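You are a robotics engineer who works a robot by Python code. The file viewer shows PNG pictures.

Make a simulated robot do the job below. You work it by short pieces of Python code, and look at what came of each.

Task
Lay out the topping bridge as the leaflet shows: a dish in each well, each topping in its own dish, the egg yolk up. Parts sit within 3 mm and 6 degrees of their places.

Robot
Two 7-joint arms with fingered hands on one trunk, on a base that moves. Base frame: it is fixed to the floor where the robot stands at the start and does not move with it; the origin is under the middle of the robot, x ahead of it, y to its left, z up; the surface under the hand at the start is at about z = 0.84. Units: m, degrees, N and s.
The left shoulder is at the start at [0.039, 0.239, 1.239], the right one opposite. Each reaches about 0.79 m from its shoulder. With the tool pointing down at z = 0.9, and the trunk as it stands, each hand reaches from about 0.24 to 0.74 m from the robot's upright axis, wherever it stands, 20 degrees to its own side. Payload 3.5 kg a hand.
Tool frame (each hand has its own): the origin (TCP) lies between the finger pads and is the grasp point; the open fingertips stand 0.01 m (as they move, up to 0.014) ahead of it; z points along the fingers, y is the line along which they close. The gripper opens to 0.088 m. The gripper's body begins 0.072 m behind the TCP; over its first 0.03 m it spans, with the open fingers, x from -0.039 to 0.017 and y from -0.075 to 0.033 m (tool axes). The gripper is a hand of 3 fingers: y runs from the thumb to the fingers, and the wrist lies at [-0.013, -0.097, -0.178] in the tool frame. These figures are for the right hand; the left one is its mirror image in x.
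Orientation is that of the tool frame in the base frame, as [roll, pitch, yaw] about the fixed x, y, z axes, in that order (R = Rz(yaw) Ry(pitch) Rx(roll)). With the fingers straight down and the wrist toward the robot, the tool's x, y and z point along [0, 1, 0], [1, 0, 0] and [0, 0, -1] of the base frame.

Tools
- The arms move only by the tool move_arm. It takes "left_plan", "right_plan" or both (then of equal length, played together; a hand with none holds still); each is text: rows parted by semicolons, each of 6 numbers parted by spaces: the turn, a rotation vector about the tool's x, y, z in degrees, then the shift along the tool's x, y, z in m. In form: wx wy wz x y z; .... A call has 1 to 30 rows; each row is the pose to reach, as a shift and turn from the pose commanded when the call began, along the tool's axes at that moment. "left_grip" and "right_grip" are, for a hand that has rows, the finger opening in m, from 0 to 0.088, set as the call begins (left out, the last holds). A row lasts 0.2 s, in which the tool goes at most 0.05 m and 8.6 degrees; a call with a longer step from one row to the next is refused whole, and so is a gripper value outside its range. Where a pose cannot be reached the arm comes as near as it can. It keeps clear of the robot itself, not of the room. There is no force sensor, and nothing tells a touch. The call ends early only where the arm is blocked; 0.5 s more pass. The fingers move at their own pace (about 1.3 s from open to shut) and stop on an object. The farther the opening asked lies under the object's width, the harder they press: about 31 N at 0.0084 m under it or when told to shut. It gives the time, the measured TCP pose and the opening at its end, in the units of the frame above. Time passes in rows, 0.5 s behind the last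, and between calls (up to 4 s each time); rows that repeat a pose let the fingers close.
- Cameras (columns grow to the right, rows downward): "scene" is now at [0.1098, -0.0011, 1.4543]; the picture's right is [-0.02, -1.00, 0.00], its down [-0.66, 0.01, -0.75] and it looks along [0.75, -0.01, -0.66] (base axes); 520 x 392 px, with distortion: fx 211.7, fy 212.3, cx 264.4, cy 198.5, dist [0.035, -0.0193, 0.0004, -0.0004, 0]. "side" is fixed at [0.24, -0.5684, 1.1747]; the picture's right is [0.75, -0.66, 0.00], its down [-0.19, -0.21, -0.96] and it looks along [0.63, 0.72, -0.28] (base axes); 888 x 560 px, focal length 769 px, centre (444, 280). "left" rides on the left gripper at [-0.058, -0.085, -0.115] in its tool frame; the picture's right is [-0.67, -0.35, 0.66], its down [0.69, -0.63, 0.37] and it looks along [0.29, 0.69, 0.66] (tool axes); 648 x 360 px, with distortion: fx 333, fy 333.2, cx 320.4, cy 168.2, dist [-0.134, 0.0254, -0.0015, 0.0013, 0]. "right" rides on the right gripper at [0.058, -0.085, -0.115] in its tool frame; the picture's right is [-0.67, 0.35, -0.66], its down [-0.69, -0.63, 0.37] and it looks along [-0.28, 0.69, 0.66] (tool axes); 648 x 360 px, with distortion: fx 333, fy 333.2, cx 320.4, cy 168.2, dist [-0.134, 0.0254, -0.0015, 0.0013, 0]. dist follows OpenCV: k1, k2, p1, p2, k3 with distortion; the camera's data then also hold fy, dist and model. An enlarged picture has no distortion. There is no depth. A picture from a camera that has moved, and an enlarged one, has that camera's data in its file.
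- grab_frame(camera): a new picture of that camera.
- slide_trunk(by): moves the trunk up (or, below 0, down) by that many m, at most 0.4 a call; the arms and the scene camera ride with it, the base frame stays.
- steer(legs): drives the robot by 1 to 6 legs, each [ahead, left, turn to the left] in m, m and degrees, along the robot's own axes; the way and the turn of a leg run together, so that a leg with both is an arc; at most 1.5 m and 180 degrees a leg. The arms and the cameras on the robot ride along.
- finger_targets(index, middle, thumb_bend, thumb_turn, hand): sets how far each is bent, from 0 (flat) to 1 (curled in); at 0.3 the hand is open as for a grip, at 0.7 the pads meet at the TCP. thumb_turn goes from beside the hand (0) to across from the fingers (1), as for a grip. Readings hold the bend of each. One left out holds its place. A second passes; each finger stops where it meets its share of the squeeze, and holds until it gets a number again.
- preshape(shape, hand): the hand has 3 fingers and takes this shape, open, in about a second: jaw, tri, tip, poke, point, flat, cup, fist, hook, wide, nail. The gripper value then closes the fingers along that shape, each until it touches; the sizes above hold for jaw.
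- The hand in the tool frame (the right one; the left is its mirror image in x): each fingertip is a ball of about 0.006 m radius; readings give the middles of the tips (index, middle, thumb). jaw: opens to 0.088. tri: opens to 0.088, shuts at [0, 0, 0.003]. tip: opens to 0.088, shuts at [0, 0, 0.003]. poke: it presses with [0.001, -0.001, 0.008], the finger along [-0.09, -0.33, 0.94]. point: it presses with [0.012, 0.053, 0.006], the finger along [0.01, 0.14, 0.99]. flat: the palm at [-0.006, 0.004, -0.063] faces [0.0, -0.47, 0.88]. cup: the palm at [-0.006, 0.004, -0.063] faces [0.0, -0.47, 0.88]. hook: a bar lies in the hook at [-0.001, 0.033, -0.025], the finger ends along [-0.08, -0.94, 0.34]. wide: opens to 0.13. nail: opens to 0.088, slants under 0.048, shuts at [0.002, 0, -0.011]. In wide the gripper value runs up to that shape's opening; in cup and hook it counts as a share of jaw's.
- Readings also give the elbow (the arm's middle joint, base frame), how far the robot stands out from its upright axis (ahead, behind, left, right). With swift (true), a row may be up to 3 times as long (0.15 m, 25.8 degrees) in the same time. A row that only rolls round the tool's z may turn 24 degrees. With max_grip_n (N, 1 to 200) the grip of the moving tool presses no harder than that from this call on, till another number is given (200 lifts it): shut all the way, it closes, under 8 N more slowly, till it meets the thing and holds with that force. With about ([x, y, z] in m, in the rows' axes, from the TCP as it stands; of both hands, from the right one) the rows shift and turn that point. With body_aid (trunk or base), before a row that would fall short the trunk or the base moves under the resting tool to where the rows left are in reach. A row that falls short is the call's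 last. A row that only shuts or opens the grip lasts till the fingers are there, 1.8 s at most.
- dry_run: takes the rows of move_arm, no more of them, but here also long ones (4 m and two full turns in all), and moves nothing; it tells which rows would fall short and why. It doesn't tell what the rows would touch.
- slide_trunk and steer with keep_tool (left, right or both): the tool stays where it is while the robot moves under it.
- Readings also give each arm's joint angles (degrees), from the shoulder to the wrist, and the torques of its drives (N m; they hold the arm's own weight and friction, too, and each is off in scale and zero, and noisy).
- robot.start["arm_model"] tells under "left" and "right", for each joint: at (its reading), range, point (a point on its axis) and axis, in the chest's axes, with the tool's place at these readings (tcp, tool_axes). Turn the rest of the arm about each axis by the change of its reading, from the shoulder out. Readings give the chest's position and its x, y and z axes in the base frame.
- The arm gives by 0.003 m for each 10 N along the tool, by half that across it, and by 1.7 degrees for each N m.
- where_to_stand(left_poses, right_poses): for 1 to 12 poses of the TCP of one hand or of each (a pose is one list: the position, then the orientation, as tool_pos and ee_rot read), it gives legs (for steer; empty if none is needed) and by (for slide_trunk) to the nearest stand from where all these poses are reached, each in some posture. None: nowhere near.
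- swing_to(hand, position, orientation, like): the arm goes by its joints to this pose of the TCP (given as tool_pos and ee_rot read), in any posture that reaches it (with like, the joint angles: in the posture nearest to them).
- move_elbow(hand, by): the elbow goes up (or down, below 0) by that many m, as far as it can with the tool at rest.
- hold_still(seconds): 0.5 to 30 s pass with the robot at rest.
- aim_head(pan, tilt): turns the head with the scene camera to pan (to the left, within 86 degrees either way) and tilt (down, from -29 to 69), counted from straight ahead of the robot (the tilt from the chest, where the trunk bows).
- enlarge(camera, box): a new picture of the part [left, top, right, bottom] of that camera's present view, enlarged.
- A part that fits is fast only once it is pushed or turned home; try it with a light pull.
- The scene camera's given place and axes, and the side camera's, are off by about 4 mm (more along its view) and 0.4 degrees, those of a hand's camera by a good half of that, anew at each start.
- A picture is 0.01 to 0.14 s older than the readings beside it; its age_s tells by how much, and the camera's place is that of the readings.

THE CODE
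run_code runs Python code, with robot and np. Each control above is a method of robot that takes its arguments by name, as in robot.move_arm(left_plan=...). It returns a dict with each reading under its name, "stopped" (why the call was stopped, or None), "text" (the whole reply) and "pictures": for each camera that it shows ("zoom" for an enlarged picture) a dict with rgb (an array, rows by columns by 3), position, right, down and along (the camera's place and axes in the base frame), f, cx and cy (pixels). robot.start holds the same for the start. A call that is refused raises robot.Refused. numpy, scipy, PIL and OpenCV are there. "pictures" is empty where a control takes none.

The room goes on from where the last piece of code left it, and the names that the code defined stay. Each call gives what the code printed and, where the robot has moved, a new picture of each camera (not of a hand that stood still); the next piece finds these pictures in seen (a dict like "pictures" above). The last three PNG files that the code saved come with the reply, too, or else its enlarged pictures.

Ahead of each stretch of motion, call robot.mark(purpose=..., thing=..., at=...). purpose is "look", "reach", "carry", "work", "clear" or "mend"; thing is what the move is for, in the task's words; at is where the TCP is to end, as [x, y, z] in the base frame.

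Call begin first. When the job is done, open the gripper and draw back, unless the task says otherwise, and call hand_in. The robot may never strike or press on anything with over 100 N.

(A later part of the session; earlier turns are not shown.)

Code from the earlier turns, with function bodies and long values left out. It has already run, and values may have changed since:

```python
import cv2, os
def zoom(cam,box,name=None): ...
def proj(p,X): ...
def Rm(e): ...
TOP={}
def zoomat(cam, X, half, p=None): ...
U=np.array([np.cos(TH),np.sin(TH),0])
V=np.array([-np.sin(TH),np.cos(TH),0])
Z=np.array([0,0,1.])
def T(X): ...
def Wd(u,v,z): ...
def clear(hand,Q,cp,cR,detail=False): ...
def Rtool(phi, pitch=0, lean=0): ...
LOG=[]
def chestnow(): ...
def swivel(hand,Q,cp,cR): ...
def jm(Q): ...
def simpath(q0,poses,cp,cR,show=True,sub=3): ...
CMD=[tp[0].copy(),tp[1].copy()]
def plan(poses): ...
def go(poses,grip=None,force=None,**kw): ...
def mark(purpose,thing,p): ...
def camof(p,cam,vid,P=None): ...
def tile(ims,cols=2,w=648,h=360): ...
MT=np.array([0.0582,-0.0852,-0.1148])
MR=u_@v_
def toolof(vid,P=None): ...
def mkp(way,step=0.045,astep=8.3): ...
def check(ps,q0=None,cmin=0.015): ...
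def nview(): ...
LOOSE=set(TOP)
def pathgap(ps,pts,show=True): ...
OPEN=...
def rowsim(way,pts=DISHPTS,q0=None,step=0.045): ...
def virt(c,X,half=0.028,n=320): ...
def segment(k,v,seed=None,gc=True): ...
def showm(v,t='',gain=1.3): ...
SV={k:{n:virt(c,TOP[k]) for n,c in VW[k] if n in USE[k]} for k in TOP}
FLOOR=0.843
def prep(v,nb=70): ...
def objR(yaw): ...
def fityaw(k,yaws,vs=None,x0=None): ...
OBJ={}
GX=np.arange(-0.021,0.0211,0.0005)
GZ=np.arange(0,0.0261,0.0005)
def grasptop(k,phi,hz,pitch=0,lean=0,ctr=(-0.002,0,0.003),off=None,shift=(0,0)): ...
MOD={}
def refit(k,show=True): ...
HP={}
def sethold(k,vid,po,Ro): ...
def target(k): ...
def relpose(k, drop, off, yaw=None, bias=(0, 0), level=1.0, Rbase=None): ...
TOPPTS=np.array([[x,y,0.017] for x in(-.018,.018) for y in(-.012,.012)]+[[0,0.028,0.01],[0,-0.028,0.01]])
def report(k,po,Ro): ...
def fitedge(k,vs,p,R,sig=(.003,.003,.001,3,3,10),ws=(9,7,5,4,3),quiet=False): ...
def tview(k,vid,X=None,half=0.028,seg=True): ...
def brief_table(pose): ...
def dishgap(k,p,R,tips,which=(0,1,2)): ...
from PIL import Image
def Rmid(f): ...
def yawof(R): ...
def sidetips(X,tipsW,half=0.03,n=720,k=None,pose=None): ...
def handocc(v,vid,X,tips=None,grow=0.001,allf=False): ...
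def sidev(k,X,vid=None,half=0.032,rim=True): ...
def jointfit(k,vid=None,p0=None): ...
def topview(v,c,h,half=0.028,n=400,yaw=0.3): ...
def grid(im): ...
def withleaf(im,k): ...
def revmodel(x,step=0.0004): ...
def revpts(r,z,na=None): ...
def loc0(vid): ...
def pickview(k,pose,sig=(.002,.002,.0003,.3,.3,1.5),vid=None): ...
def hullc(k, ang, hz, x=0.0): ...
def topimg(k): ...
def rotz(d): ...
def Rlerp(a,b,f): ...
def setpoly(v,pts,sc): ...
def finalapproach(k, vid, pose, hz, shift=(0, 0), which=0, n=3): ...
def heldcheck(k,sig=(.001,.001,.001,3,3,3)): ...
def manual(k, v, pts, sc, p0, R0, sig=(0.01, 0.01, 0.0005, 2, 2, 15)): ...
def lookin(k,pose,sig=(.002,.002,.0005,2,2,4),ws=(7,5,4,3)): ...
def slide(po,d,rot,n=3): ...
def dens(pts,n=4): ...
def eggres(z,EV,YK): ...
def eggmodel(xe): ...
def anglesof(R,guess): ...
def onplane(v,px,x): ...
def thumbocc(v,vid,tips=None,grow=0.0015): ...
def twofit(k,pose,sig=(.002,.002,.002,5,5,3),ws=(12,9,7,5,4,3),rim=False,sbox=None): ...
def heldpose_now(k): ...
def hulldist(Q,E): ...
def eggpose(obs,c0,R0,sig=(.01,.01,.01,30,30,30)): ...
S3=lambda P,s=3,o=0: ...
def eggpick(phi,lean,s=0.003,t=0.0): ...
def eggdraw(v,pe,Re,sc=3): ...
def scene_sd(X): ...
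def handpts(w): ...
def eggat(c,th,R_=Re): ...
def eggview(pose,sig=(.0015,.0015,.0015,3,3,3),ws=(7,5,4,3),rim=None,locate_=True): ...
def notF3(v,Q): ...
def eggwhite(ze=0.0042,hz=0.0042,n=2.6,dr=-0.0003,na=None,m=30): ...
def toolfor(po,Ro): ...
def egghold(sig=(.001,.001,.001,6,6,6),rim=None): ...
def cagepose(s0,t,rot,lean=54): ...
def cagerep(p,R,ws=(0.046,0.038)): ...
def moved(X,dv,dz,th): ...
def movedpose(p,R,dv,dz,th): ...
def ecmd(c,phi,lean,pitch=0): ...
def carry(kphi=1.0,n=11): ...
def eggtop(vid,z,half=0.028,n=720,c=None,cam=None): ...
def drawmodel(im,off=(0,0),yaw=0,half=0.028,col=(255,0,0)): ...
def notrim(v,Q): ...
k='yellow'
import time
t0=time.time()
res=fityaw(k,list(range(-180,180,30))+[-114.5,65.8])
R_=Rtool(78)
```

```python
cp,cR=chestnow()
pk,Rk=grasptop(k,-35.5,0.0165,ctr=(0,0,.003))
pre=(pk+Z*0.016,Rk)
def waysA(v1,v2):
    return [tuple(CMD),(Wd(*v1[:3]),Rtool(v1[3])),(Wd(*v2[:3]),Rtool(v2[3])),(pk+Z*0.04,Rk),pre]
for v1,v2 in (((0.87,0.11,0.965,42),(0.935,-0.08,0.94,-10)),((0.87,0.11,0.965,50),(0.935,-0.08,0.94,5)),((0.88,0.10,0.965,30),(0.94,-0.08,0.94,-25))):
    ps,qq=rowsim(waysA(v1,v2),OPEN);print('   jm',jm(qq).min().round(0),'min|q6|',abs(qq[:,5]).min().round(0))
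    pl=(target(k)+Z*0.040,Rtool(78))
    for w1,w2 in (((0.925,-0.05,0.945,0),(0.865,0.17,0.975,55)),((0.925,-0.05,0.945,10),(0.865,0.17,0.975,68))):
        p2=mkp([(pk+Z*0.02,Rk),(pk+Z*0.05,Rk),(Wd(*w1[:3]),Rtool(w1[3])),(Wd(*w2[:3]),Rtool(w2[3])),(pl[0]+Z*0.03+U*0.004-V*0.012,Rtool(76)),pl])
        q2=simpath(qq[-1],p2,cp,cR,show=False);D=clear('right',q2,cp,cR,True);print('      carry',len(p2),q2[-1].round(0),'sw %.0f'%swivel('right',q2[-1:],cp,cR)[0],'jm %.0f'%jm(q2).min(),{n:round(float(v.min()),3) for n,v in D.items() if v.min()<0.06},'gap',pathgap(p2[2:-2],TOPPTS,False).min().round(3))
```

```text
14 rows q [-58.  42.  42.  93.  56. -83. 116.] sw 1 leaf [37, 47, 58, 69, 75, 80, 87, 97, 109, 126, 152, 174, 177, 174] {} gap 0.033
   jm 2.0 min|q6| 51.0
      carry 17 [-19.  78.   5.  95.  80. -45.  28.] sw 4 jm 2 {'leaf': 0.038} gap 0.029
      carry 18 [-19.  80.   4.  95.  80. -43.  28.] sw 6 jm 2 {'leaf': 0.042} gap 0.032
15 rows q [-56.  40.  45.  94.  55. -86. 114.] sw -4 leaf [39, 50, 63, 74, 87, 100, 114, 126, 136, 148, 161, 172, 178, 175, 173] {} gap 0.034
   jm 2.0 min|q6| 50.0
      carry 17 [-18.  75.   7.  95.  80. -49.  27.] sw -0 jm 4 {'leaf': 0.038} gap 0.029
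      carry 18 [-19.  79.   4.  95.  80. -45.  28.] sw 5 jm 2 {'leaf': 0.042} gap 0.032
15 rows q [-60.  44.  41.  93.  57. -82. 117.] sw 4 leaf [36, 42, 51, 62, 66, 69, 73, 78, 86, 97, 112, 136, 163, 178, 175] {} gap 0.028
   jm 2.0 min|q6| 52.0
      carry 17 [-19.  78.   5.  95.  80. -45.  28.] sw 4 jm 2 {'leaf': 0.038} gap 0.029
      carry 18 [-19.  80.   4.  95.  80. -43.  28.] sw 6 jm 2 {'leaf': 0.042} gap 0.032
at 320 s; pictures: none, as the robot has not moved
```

```python
am=robot.start['arm_model']['right']
try: print([j['range'] for j in am['joints']])
except Exception as e: print(am.keys() if isinstance(am,dict) else am)
ps,qq=rowsim(waysA((0.87,0.11,0.965,50),(0.935,-0.08,0.94,5)),OPEN);print(qq.round(0))
print(robot.dry_run(right_plan=plan(ps))['text'])
for l in LOG[-140:]:
    if 'right_tool_pos' in l and l['right_tool_pos'][2]<0.875: 
        q=np.array(l['right_joint angles']);print(T(np.array(l['right_tool_pos'])).round(3),np.round(anglesof(Rm(l['right_ee_rot']),(0,0,0)),0),q.round(0),'jm %.0f'%jm(q[None])[0])
```

```text
dict_keys(['at', 'range', 'point', 'axis', 'slides', 'tcp', 'tool_axes'])
15 rows q [-56.  40.  45.  94.  55. -86. 114.] sw -4 leaf [39, 50, 63, 74, 87, 100, 114, 126, 136, 148, 161, 172, 178, 175, 173] {} gap 0.034
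[[-53.  75.  33. 111.  68. -50.  57.]
 [-58.  71.  38. 111.  69. -50.  56.]
 [-62.  66.  42. 112.  68. -51.  57.]
 [-64.  61.  44. 113.  66. -54.  62.]
 [-64.  55.  46. 113.  65. -58.  65.]
 [-64.  50.  47. 112.  63. -61.  69.]
 [-64.  47.  48. 111.  61. -64.  74.]
 [-64.  45.  48. 109.  60. -67.  79.]
 [-64.  43.  48. 108.  59. -70.  85.]
 [-64.  41.  49. 106.  58. -73.  90.]
 [-63.  40.  49. 103.  58. -76.  96.]
 [-62.  40.  49. 101.  58. -80. 102.]
 [-60.  40.  48.  98.  58. -85. 109.]
 [-58.  40.  47.  96.  57. -88. 114.]
 [-56.  40.  45.  94.  55. -86. 114.]]
every row is in reach
right fingertips at the last pose, as now bent (base frame): [[0.988, -0.054, 0.877], [0.969, -0.053, 0.92], [0.962, -0.041, 0.878]]
[ 0.838 -0.236  0.866] [55.  0. -0.] [-51.   7.  74.  93. 106. -80. -34.] jm 15
[ 0.911 -0.094  0.867] [55.  0.  0.] [-49.  28.  56.  92.  94. -62. -16.] jm 17
[ 0.911 -0.094  0.867] [55.  0.  0.] [-49.  28.  56.  92.  94. -61. -16.] jm 17
[ 0.935 -0.262  0.866] [50.  0. -0.] [-48.  25.  76.  66. 108. -78. -40.] jm 18
[ 0.935 -0.262  0.866] [50.  0. -0.] [-48.  25.  76.  66. 108. -78. -40.] jm 18
[ 0.903 -0.35   0.868] [45.  0. -0.] [-51.  22.  82.  57. 113. -82. -47.] jm 15
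[ 0.903 -0.35   0.868] [45.  0. -0.] [-51.  22.  82.  57. 113. -82. -47.] jm 15
[ 0.77  -0.202  0.861] [78. -0.  0.] [-54.   2.  68. 101. 115. -89. -47.] jm 12
[ 0.77  -0.202  0.861] [78. -0.  0.] [-54.   2.  68. 101. 115. -89. -47.] jm 12
[ 0.835 -0.056  0.858] [ 3. -0. -0.] [-42.  12.  47. 122.  39. -85.  74.] jm 22
[ 0.835 -0.055  0.857] [3. 0. 0.] [-42.  12.  47. 122.  38. -85.  74.] jm 22
[ 0.862 -0.094  0.857] [83.  0.  0.] [-51.  27.  54.  90. 114. -74. -44.] jm 15
[ 0.861 -0.092  0.858] [ 1. -0. -0.] [-41.  11.  54. 117.  42. -81.  66.] jm 25
[ 0.86  -0.092  0.858] [ 1. -0.  0.] [-41.  10.  54. 117.  42. -82.  66.] jm 25
[ 1.007 -0.081  0.868] [ 53.  -4. -10.] [-44.  44.  51.  73.  87. -57. -15.] jm 22
[ 1.006 -0.083  0.86 ] [ 53.  -4. -10.] [-43.  44.  50.  72.  86. -56. -17.] jm 23
[ 1.006 -0.081  0.862] [ 53.  -4. -10.] [-43.  44.  50.  72.  86. -56. -16.] jm 23
[ 1.008 -0.081  0.872] [ 60.   0. -12.] [-43.  42.  53.  72.  93. -54. -31.] jm 23
[ 1.011 -0.078  0.858] [ 60.  -0. -12.] [-41.  42.  52.  70.  92. -54. -33.] jm 25
[ 1.011 -0.078  0.858] [ 60.  -0. -12.] [-41.  42.  52.  70.  92. -54. -33.] jm 25
[ 1.01  -0.206  0.87 ] [ 75.  -0. -10.] [-42.  46.  66.  39. 122. -80. -72.] jm 24
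[ 1.01  -0.204  0.859] [ 75.  -0. -10.] [-41.  46.  65.  37. 121. -79. -74.] jm 25
[ 1.01  -0.204  0.859] [ 75.  -0. -10.] [-41.  46.  65.  37. 121. -79. -74.] jm 25
[ 0.742 -0.258  0.859] [-127.   -4.  -12.] [ -58.   22.   51.  101.  123. -152. -141.] jm 8
[ 0.742 -0.257  0.859] [-127.   -4.  -12.] [ -58.   22.   51.  102.  123. -152. -141.] jm 8
[ 0.985 -0.35   0.857] [14.  1. -4.] [-44.  28.  82.  54.  82. -59. -20.] jm 22
[ 0.986 -0.349  0.856] [14.  1. -4.] [-44.  28.  82.  54.  82. -58. -20.] jm 22
[ 0.985 -0.349  0.856] [14.  1. -4.] [-44.  28.  82.  54.  82. -58. -20.] jm 22
[ 0.983 -0.35   0.87 ] [14.  1. -4.] [-46.  28.  82.  57.  83. -60. -16.] jm 20
[ 0.984 -0.35   0.87 ] [14.  1. -4.] [-46.  28.  82.  57.  83. -60. -16.] jm 20
[ 0.984 -0.35   0.87 ] [14.  1. -4.] [-46.  28.  82.  57.  83. -60. -16.] jm 20
[ 0.987 -0.351  0.84 ] [14.  0. -2.] [-43.  31.  82.  47.  86. -58. -24.] jm 23
[ 0.986 -0.35   0.841] [14.  0. -2.] [-43.  30.  82.  47.  85. -58. -24.] jm 23
[ 0.986 -0.35   0.841] [14.  0. -2.] [-43.  30.  82.  47.  85. -58. -24.] jm 23
[ 0.984 -0.348  0.857] [14.  0. -2.] [-45.  29.  82.  51.  85. -60. -20.] jm 21
at 320 s; pictures: scene, side
```

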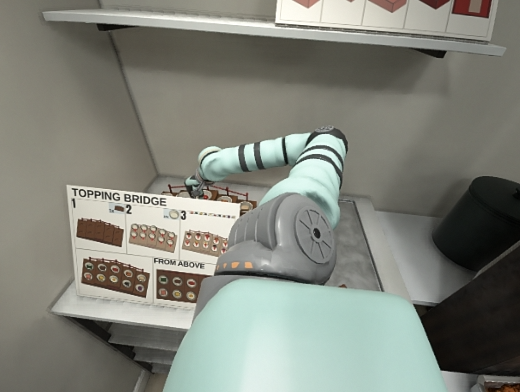

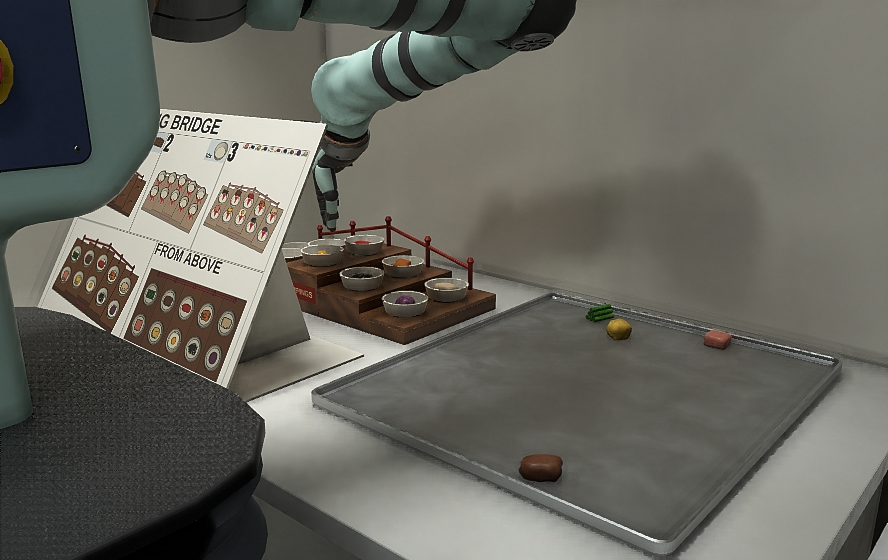

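```python
ps,qq=rowsim(waysA((0.87,0.11,0.965,48),(0.935,-0.08,0.94,0)),OPEN)
if check(ps):
    mark('reach','yellow topping',pk);go(ps,grip=0.037,force=8)
    vid,pose=pickview(k,(np.r_[OBJ[k][:2],FLOOR],objR(OBJ[k][2])))
```

```text
14 rows q [-57.  41.  44.  93.  55. -84. 115.] sw -2 leaf [39, 51, 63, 75, 88, 97, 108, 120, 132, 149, 166, 177, 176, 174] {} gap 0.034
14 rows; pred q [-57.  41.  44.  93.  55. -84. 115.] sw -2 jm 2 {'leaf': 0.039, 'table': 0.035} every row is in reach
t 323.7 stop None | TCP(uvz) [ 0.9595 -0.1824  0.8792] phi -35.6 zax [-0.     0.002 -1.   ] w 0.0376 | q [-43.5, 29.2, 57.6, 94.0, 48.1, -94.5, 100.9] elb [ 0.622 -0.278  1.069] chest z 1.2388
EXTRA {"right joints allow a turn about the tool's z of": [100.0, -140.0]}
   err mm [ 0.6  1.  -0.9] deg [0.1 0.1 0.1] swivel -27 leaf 0.164 tips [[0.0001, 0.024, 0.0028], [-0.0071, -0.0035, -0.0401], [-0.0002, -0.0248, 0.002]]
view 145 no bridge in view; true-cmd [ 0.2  1.2 -1.7]
  edge fit yellow d(uvz) mm [-0.6 -1.  -0. ] rot [ 0.  -0.  -0.2] | n 125 med 0.16 mean 0.05 sd [0.2 0.2 0.3] [0.3 0.3 1.3]
tips in object frame [[2.9, 24.6, 32.6], [-6.9, -23.2, 33.5]] object in tool frame [-2.2 -0.6 23.5]
at 324 s; pictures: scene, right, side, z1.png
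```

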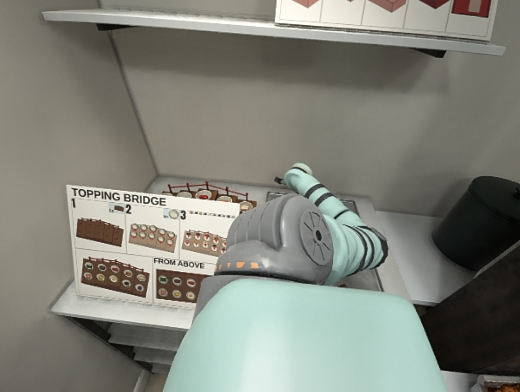

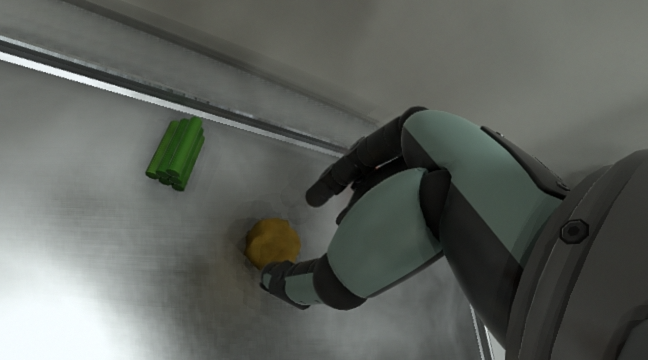

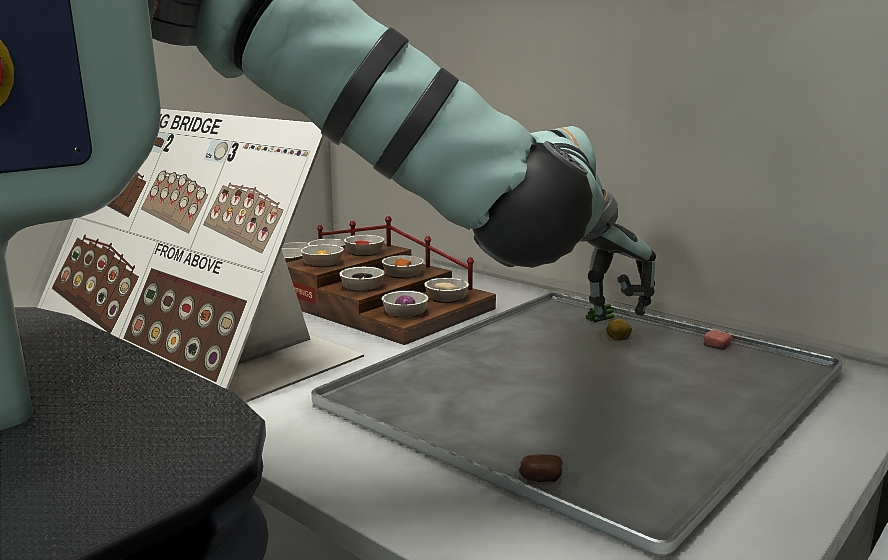

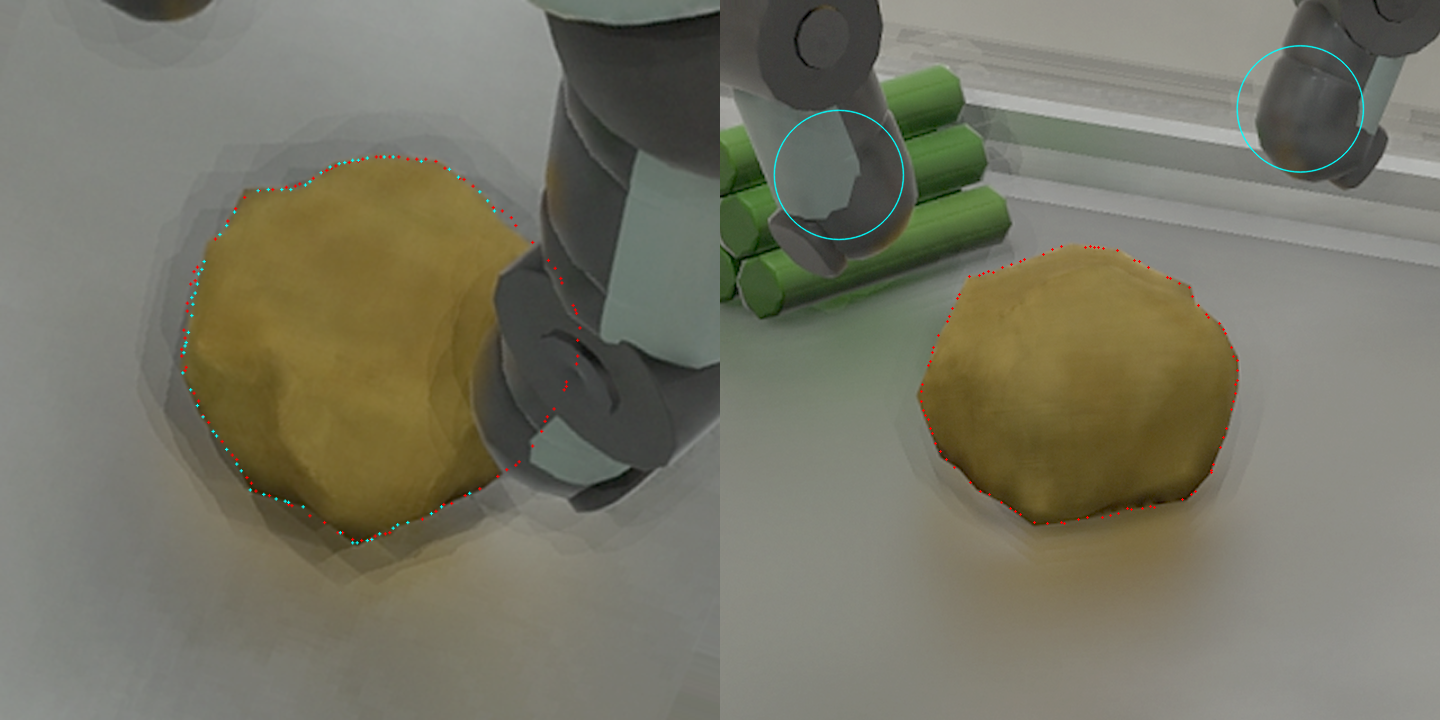

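```python
GV145=tview('green',vid,seg=False)
finalapproach(k,vid,pose,0.0168)
vid,pose=pickview(k,pose)
```

```text
move [ -1.4  -1.6 -15.8]
3 rows; pred q [-43.  28.  56.  93.  45. -92. 101.] sw -26 jm 23 {'table': 0.019} every row is in reach
t 324.7 stop None | TCP(uvz) [ 0.9584 -0.1852  0.8639] phi -35.6 zax [-0.001  0.001 -1.   ] w 0.0376 | q [-42.8, 28.6, 56.3, 92.2, 45.8, -91.8, 100.2] elb [ 0.619 -0.275  1.064] chest z 1.2388
EXTRA {"right joints allow a turn about the tool's z of": [90.0, -60.0]}
   err mm [ 0.9 -0.2 -0.4] deg [0.1 0.  0.1] swivel -26 leaf 0.163 tips [[0.0001, 0.024, 0.0028], [-0.0071, -0.0035, -0.0401], [-0.0002, -0.0248, 0.002]]
view 146 no bridge in view; true-cmd [ 1.1  1.3 -1.3]
  edge fit yellow d(uvz) mm [ 0.6 -0.2 -0. ] rot [ 0.  -0.  -0.2] | n 138 med 0.15 mean 0.05 sd [0.2 0.2 0.3] [0.3 0.3 1.3]
tips in object frame [[4.4, 24.2, 17.2], [-5.2, -23.7, 18.0]] object in tool frame [-0.5 -0.5  8. ]
at 325 s; pictures: scene, right, side, z1.png
```

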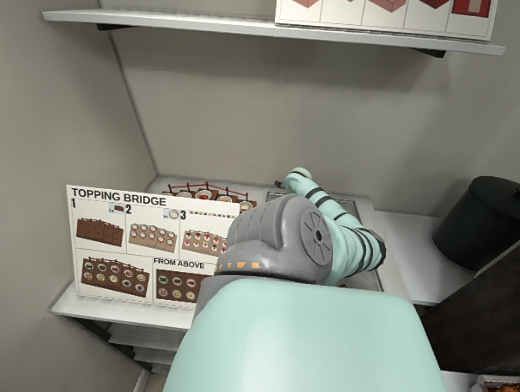

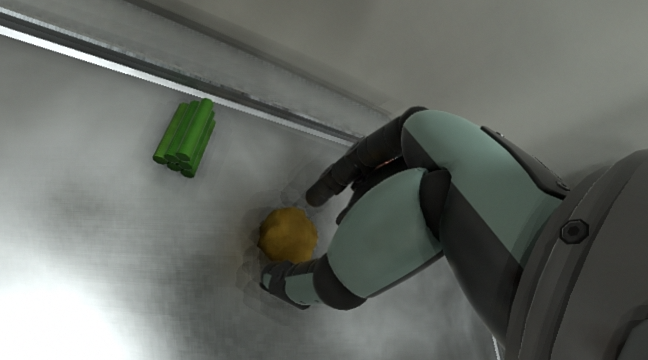

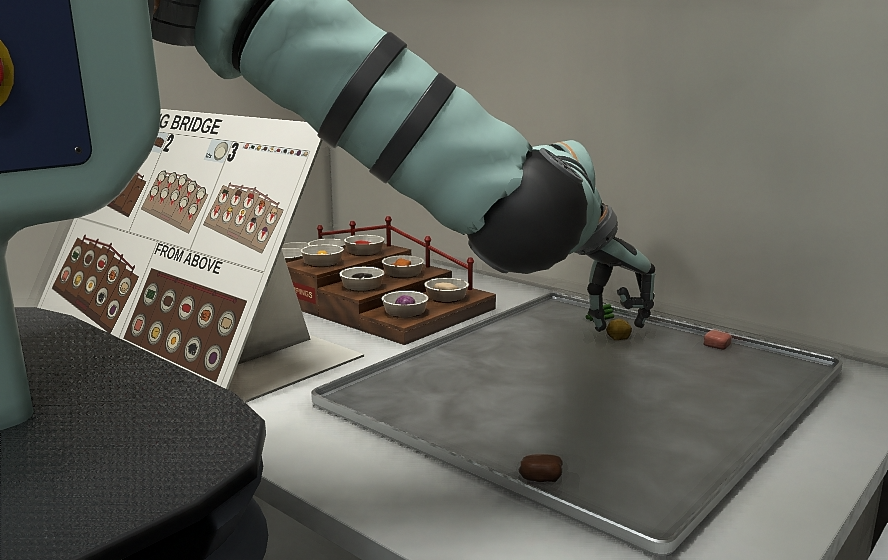

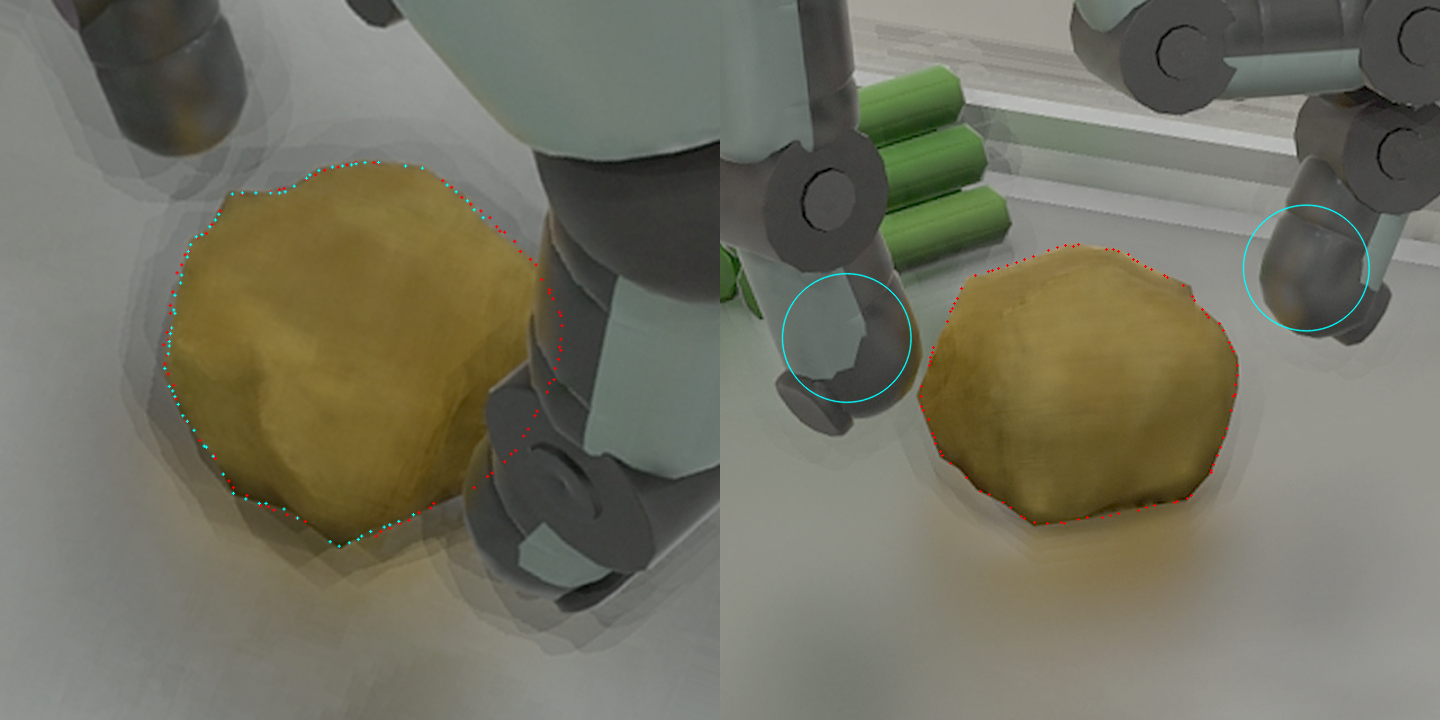

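```python
p5=CMD[0]-Z*0.0008+CMD[1][:,0]*(-0.0003)
go([(p5,CMD[1])]*5,grip=0.0,force=3)
vid=nview();loc0(vid)
v=thumbocc(tview(k,vid,pose[0]+Z*0.008,seg=False),vid);pz,Rz_,ims=fitedge(k,[v],*pose,sig=(.002,.002,.0003,1,1,3))
sethold(k,vid,pz,Rz_)
mark('carry','yellow topping',target(k)+Z*0.025)
go([(p5+Z*h,CMD[1]) for h in (0.004,0.012,0.022)])
vid,pose2=heldcheck(k);sethold(k,vid,*pose2)
```

```text
t 326.5 stop None | TCP(uvz) [ 0.9582 -0.1853  0.8647] phi -35.6 zax [-0.     0.002 -1.   ] w 0.021 | q [-42.9, 28.5, 56.3, 92.2, 45.8, -91.6, 100.1] elb [ 0.617 -0.27   1.065] chest z 1.2388
EXTRA {"right joints allow a turn about the tool's z of": [90.0, -60.0]}
   err mm [ 1.  -0.   1.2] deg [0.1 0.1 0.1] swivel -26 leaf 0.164 tips [[-0.0005, 0.0174, 0.0026], [-0.0068, -0.0028, -0.0432], [0.0005, -0.017, 0.0017]]
view 147 no bridge in view; true-cmd [ 0.4  1.1 -0. ]
  edge fit yellow d(uvz) mm [ 0.7 -0.1  0. ] rot [-0.  -0.1  0.8] | n 131 med 0.11 mean -0.00 sd [0.2 0.2 0.3] [1.  1.  1.8]
in hand: base centre [ 0.7  0.7 20.5] a-axis angle -77.6 up [ 0.    -0.003 -1.   ]
t 327.4 stop None | TCP(uvz) [ 0.957  -0.1855  0.8857] phi -35.6 zax [ 0. -0. -1.] w 0.0208 | q [-43.9, 28.8, 58.4, 95.1, 48.7, -95.5, 100.9] elb [ 0.617 -0.277  1.071] chest z 1.2388
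EXTRA {"right joints allow a turn about the tool's z of": [100.0, -140.0]}
   err mm [-0.3 -0.3  0.2] deg [-0.  -0.   0.1] swivel -27 leaf 0.165 tips [[0.0004, 0.0157, 0.0032], [-0.0068, -0.0028, -0.0432], [0.0005, -0.017, 0.0017]]
view 148 no bridge in view; true-cmd [-0.3  0.4 -1.7]
  edge fit yellow d(uvz) mm [-0.2  0.2 -0.5] rot [1.1 0.7 1.1] | n 125 med 0.14 mean 0.04 sd [0.4 0.5 0.7] [2.3 2.1 1.9]
tips in object frame [[3.8, 14.7, 18.1], [-4.0, -17.0, 19.0]]
in hand: base centre [ 0.8  0.1 21. ] a-axis angle -76.5 up [-0.008  0.018 -1.   ]
at 327 s; pictures: scene, right, side, z1.png
```

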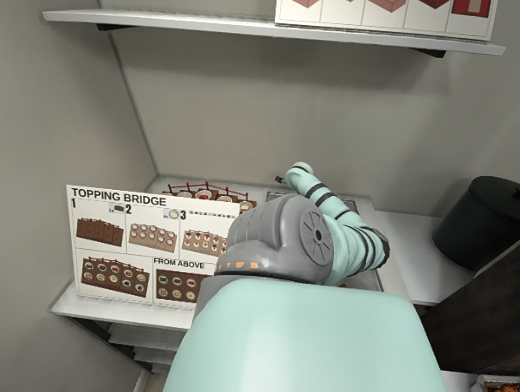

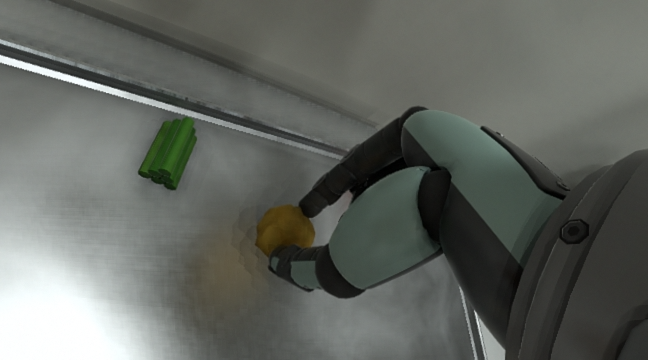

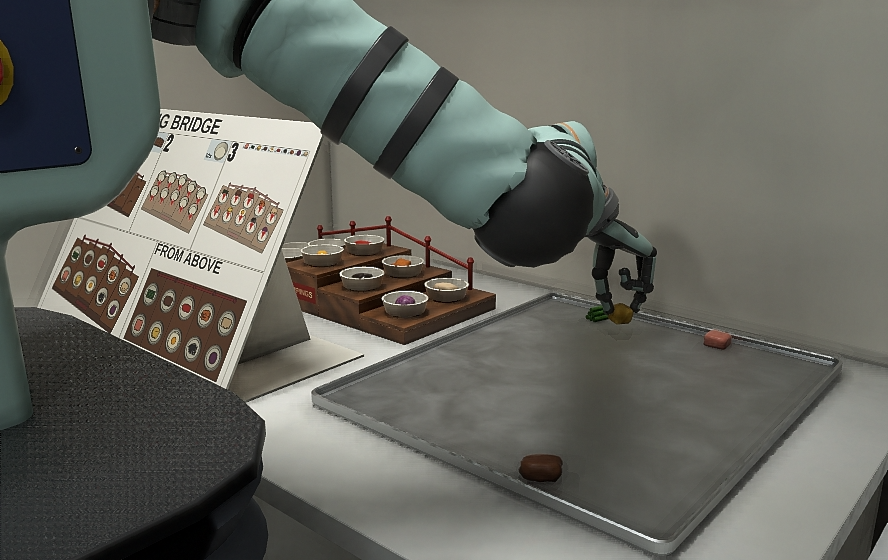

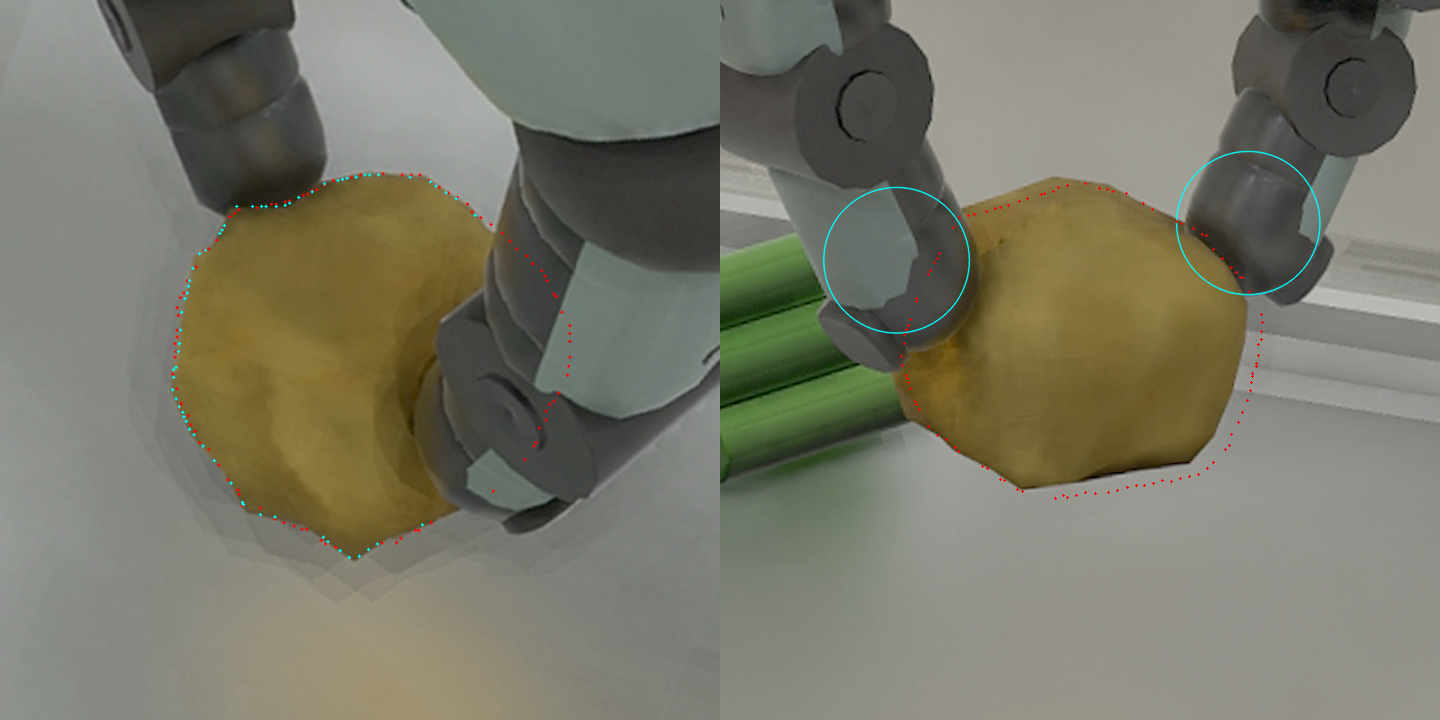

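```python
HP[k]=(np.array([0.0011,-0.0005,0.0199]),HP[k][1])
LOOSE.discard(k);cp,cR=chestnow()
offb=U*(-0.0007)+V*0.0008+Z*(-0.001)
pl=relpose(k,0.024,offb);print(T(pl[0]),anglesof(pl[1],(78,0,0)))
for w1,w2,w3 in (((0.925,-0.05,0.945,0),(0.865,0.17,0.975,55),0.03),((0.925,-0.05,0.945,10),(0.865,0.17,0.975,68),0.03),((0.93,-0.05,0.95,10),(0.875,0.17,0.98,68),0.03)):
    ps,qq=rowsim([tuple(CMD),(CMD[0]+Z*0.025-U*0.003+V*0.008,Rtool(-32)),(Wd(*w1[:3]),Rtool(w1[3])),(Wd(*w2[:3]),Rtool(w2[3])),(pl[0]+Z*w3+U*0.004-V*0.012,Rtool(76)),pl],TOPPTS);print('  jm',jm(qq).min(),swivel('right',qq,cp,cR).round(0))
```

```text
[0.81788122 0.27252871 0.92547712] (np.float64(76.7650007764283), np.float64(1.0522055781473996), np.float64(-0.46435903684386876))
16 rows q [-13.  56.  22.  97.  75. -70.  23.] sw -27 leaf [167, 159, 139, 119, 103, 91, 84, 80, 75, 69, 62, 55, 45, 38, 44, 46] {} gap 0.034
  jm 18.319067234138792 [-26. -25. -25. -24. -24. -24. -24. -23. -23. -23. -23. -23. -23. -24. -26. -27.]
17 rows q [-14.  59.  20.  97.  75. -67.  24.] sw -23 leaf [167, 162, 149, 137, 125, 114, 106, 100, 90, 83, 77, 72, 68, 57, 43, 44, 48] {} gap 0.036
  jm 16.47615374923337 [-26. -25. -24. -23. -22. -21. -21. -20. -20. -20. -20. -20. -20. -20. -20. -22. -23.]
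18 rows q [-14.  58.  20.  97.  75. -67.  24.] sw -24 leaf [167, 163, 152, 141, 130, 121, 114, 109, 100, 93, 88, 83, 80, 75, 59, 42, 44, 48] {} gap 0.036
  jm 16.45503405913344 [-26. -25. -24. -23. -22. -22. -21. -21. -20. -20. -20. -20. -20. -20. -20. -21. -22. -24.]
at 327 s; pictures: none, as the robot has not moved
```

```python
w1,w2=(0.925,-0.05,0.945,8),(0.865,0.17,0.975,66)
ps,qq=rowsim([tuple(CMD),(CMD[0]+Z*0.025-U*0.003+V*0.008,Rtool(-32)),(Wd(*w1[:3]),Rtool(w1[3])),(Wd(*w2[:3]),Rtool(w2[3])),(pl[0]+Z*0.03+U*0.004-V*0.012,Rtool(76)),pl],TOPPTS)
if check(ps):
    mark('carry','yellow topping',pl[0]-Z*0.02);go(ps)
    vid,pose2=heldcheck(k);report(k,*pose2);p,R=toolof(vid);print((R.T@(pose2[0]-p)*1e3).round(1))
```

```text
17 rows q [-14.  58.  21.  97.  75. -67.  24.] sw -24 leaf [167, 162, 148, 134, 121, 110, 102, 96, 89, 81, 75, 70, 66, 55, 42, 44, 47] {} gap 0.036
17 rows; pred q [-14.  58.  21.  97.  75. -67.  24.] sw -24 jm 17 {'leaf': 0.042} every row is in reach
t 331.3 stop None | TCP(uvz) [0.8188 0.2746 0.9283] phi 76.6 zax [ 0.008  0.012 -1.   ] w 0.0001 | q [-13.8, 59.1, 21.0, 97.0, 76.1, -67.7, 24.4] elb [ 0.739 -0.103  1.092] chest z 1.2368
EXTRA {"right joints allow a turn about the tool's z of": [170.0, -250.0]}
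   err mm [0.9 2.1 2.8] deg [0.25 0.16 0.16] swivel -23 leaf 0.047 tips [[0.0018, 0.0032, 0.0024], [-0.0068, -0.0028, -0.0432], [-0.0004, -0.0055, 0.0022]]
view 149 [-1.5  0.3 -0.8  0.4 -1.4 -0.8] n 401 med 0.23 inl 0.97 | true-cmd uvz [-0.3  3.1  0.8] [0.21 0.16 0.09] {'sB1': [-0.8, 0.7], 'sF0': [-0.7, -0.0], 'sF1': [0.4, 0.1], 'sF2': [0.2, -0.7]}
  edge fit yellow d(uvz) mm [ 0.9 -0.1  0.6] rot [ 0.6 -0.5 -0. ] | n 46 med 0.19 mean -0.07 sd [0.5 0.6 0.8] [2.7 2.7 2.5]
tips in object frame [[-0.9, 3.6, 17.0], [-0.8, -5.3, 17.1]]
>> yellow off target (uvz mm) [ 1.3  2.3 26.4] yaw -0.1 up [-0.005 -0.007  1.   ]
[ 0.1 -0.2 19.3]
at 331 s; pictures: scene, right, side, z1.png
```

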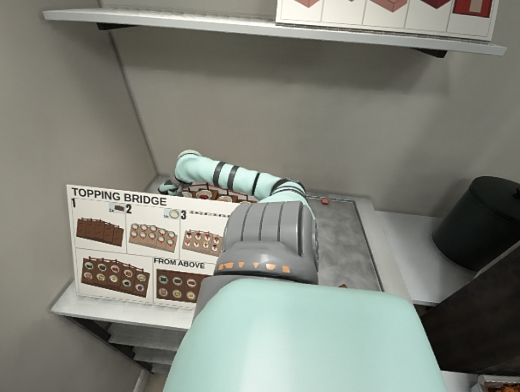

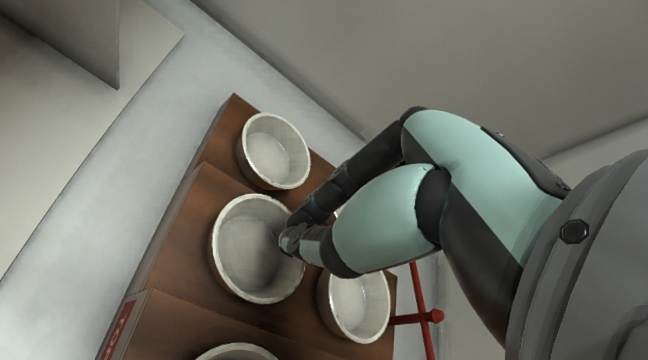

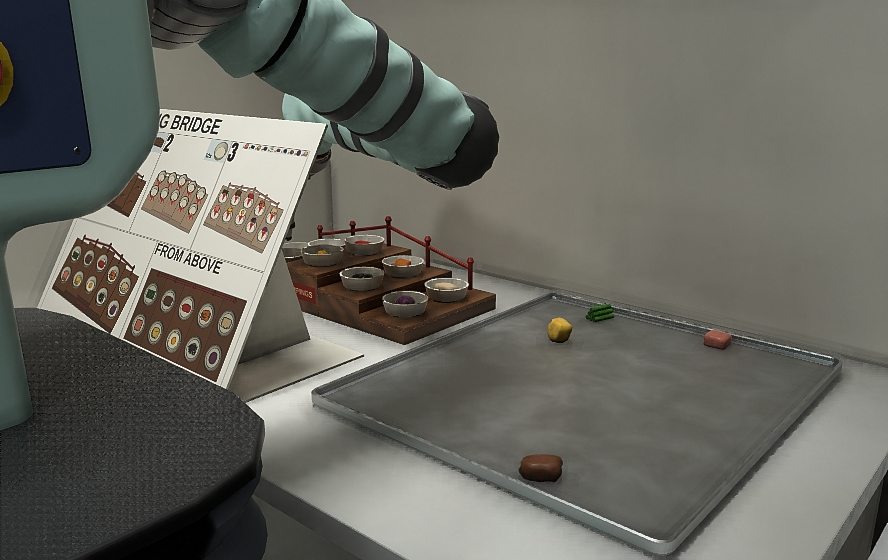

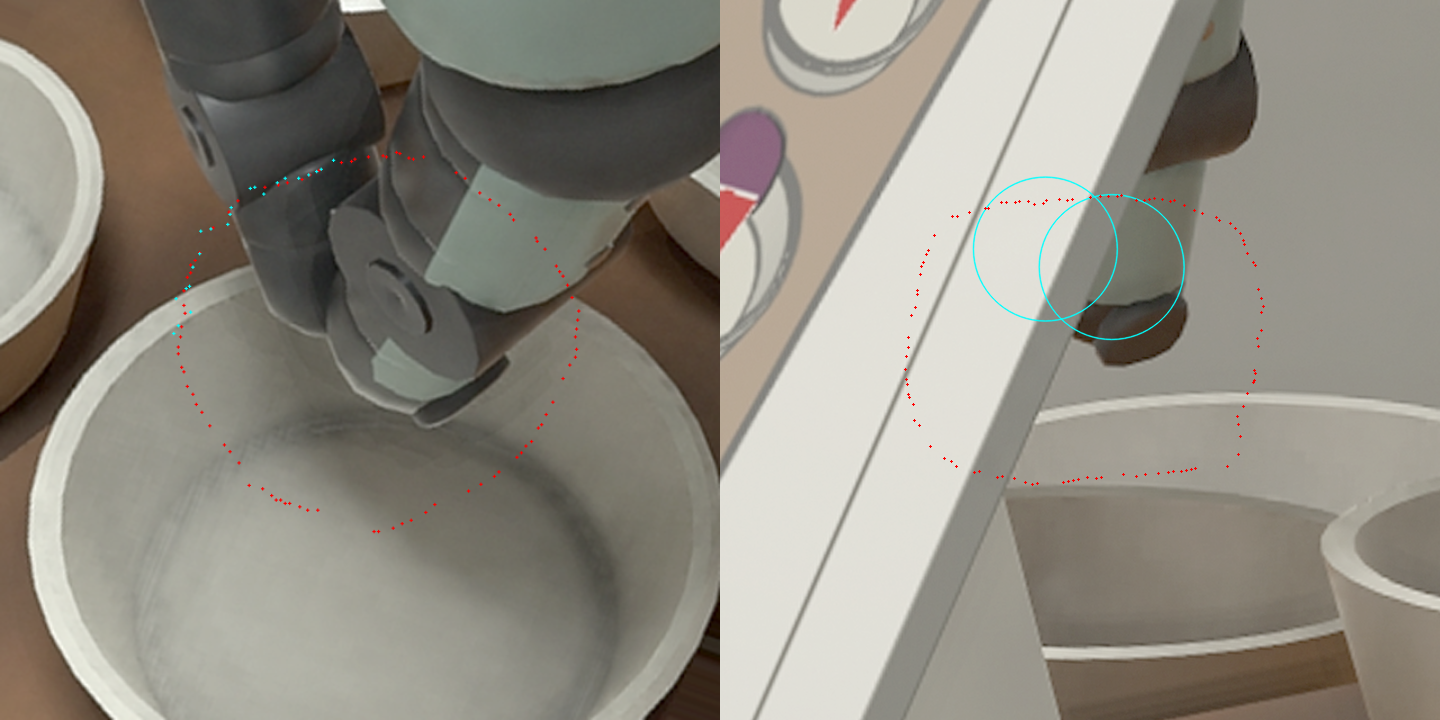

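```python
LOOSE.add(k)
z=zoom('side',[535,305,585,355]);a=z['rgb']
print(a.shape)
sc=robot.grab_frame(camera='scene')['pictures']['scene']
tile([np.clip(255*(a/255.)**0.7,0,255).astype(np.uint8),showm(SV[k]['side'],'before')],2,720,720).save('z1.png')
cS=camof(z,'side',None);print(cS.keys())
def rayto(c,uv,zz):
    d=c['along']+c['right']*(uv[0]-c['cx'])/c['f']+c['down']*(uv[1]-c['cy'])/c['f'];return c['position']+d*(zz-c['position'][2])/d[2]
X=rayto(cS,(a.shape[1]*0.5,a.shape[0]*0.5),FLOOR+0.012);print(T(X))
```

```text
(560, 888, 3)
dict_keys(['position', 'right', 'down', 'along', 'f', 'cx', 'cy', 'age_s', 'rgb'])
[ 0.90377459 -0.13329014  0.855     ]
at 331 s; pictures: z1.png
```

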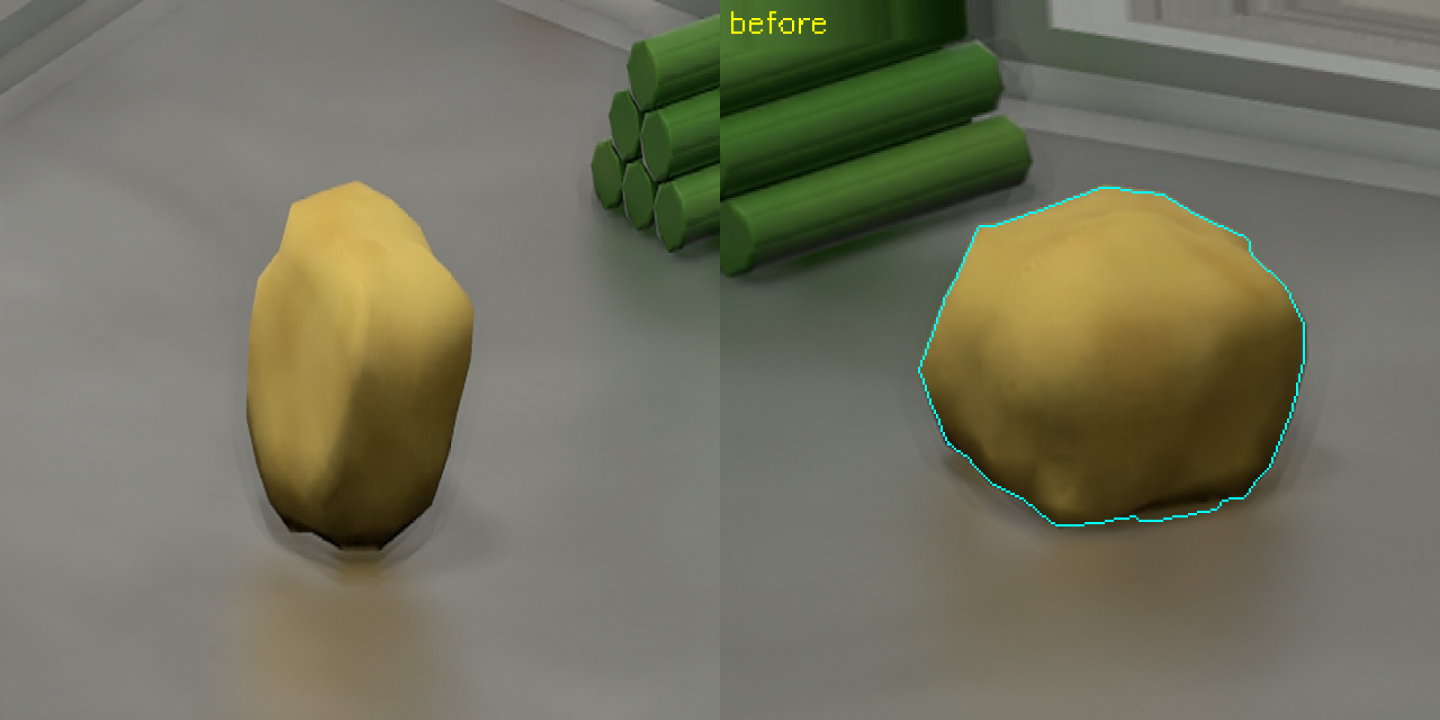

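```python
X=Wd(0.9038,-0.1333,0.857)
vS=sidev(k,X,None,half=0.028,rim=False)
big=virt(camof(zoomat('side',X,0.032),'side',None),X,0.028,720)
print(proj(sc,X))
tile([np.clip(255*(big['rgb']/255.)**0.7,0,255).astype(np.uint8),cv2.resize(sc['rgb'][170:260,270:360],(720,720),interpolation=cv2.INTER_CUBIC)],2,720,720).save('z1.png')
```

```text
[[289.37035049 213.77971284]]
at 331 s; pictures: z1.png
```

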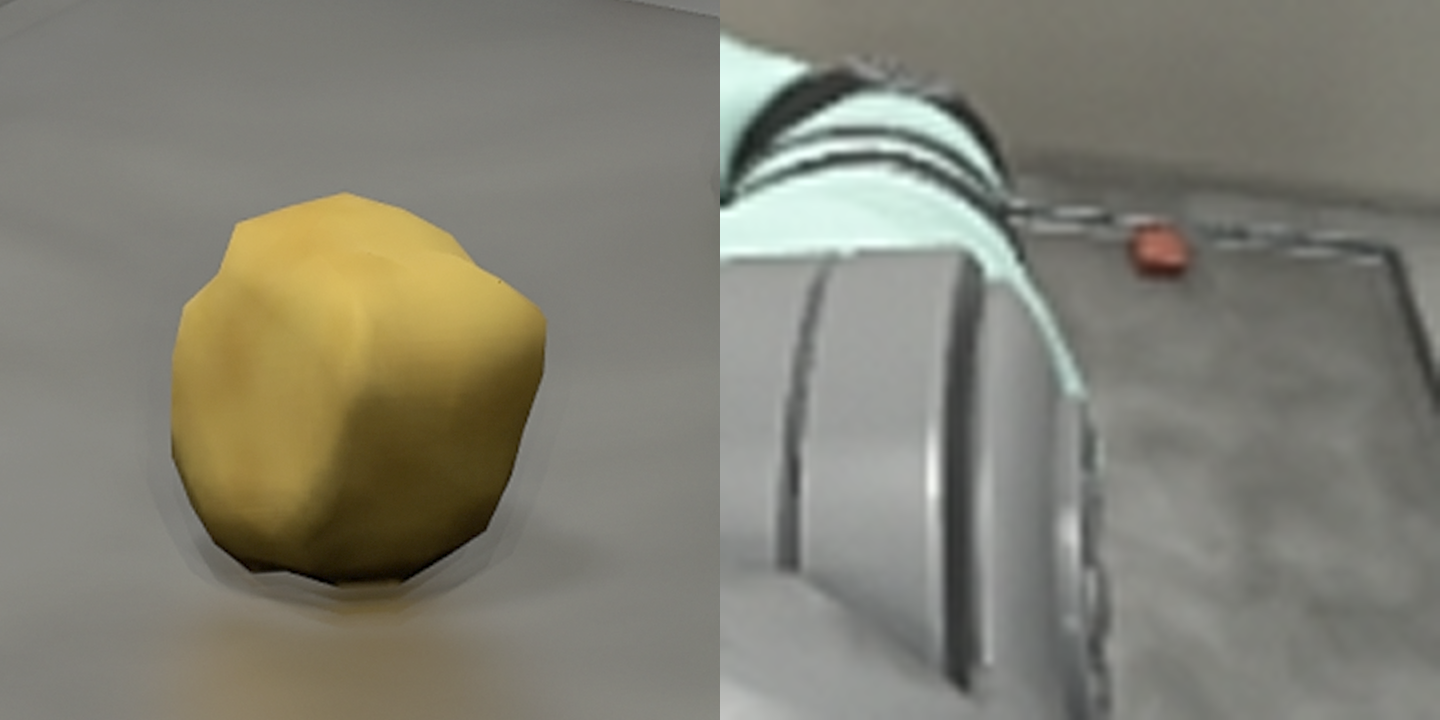

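```python
segment(k,vS);prep(vS)
print(GX[[0,1,-1]],GZ[[0,1,-1]],len(MOD[k]))
Image.fromarray(cv2.resize(showm(vS),None,fx=2,fy=2)).save('z1.png')
```

```text
[-0.021  -0.0205  0.021 ] [0.     0.0005 0.026 ] 9293
at 331 s; pictures: z1.png
```

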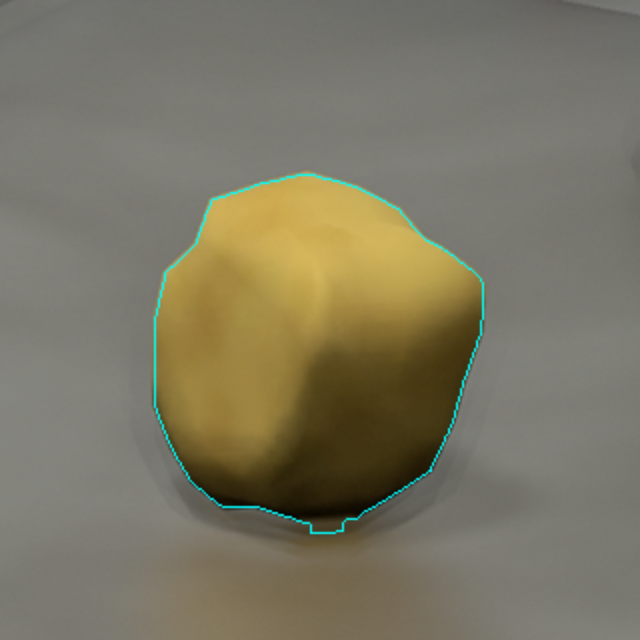

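```python
cp,cR=chestnow()
Rv=Rtool(-12);pv=X+Z*0.052-Rv[:,0]*0.002
way=[tuple(CMD),(CMD[0]+Z*0.028+U*0.005-V*0.014,Rtool(74)),(Wd(0.865,0.16,0.972),Rtool(60)),(Wd(0.898,-0.04,0.95),Rtool(12)),(pv,Rv)]
ps,qq=rowsim(way,OPEN);print(jm(qq).min())
print(proj(dict(position=pv+Rv@MT,right=Rv@MR[0],down=Rv@MR[1],along=Rv@MR[2],f=333,cx=320.4,cy=168.2),X))
```

```text
14 rows q [-52.  24.  55. 114.  52. -88.  87.] sw -21 leaf [42, 42, 52, 60, 63, 66, 70, 76, 81, 87, 95, 106, 117, 123] {} gap 0.033
13.541048023235348
[[244.97558002 250.53687197]]
at 331 s; pictures: none, as the robot has not moved
```

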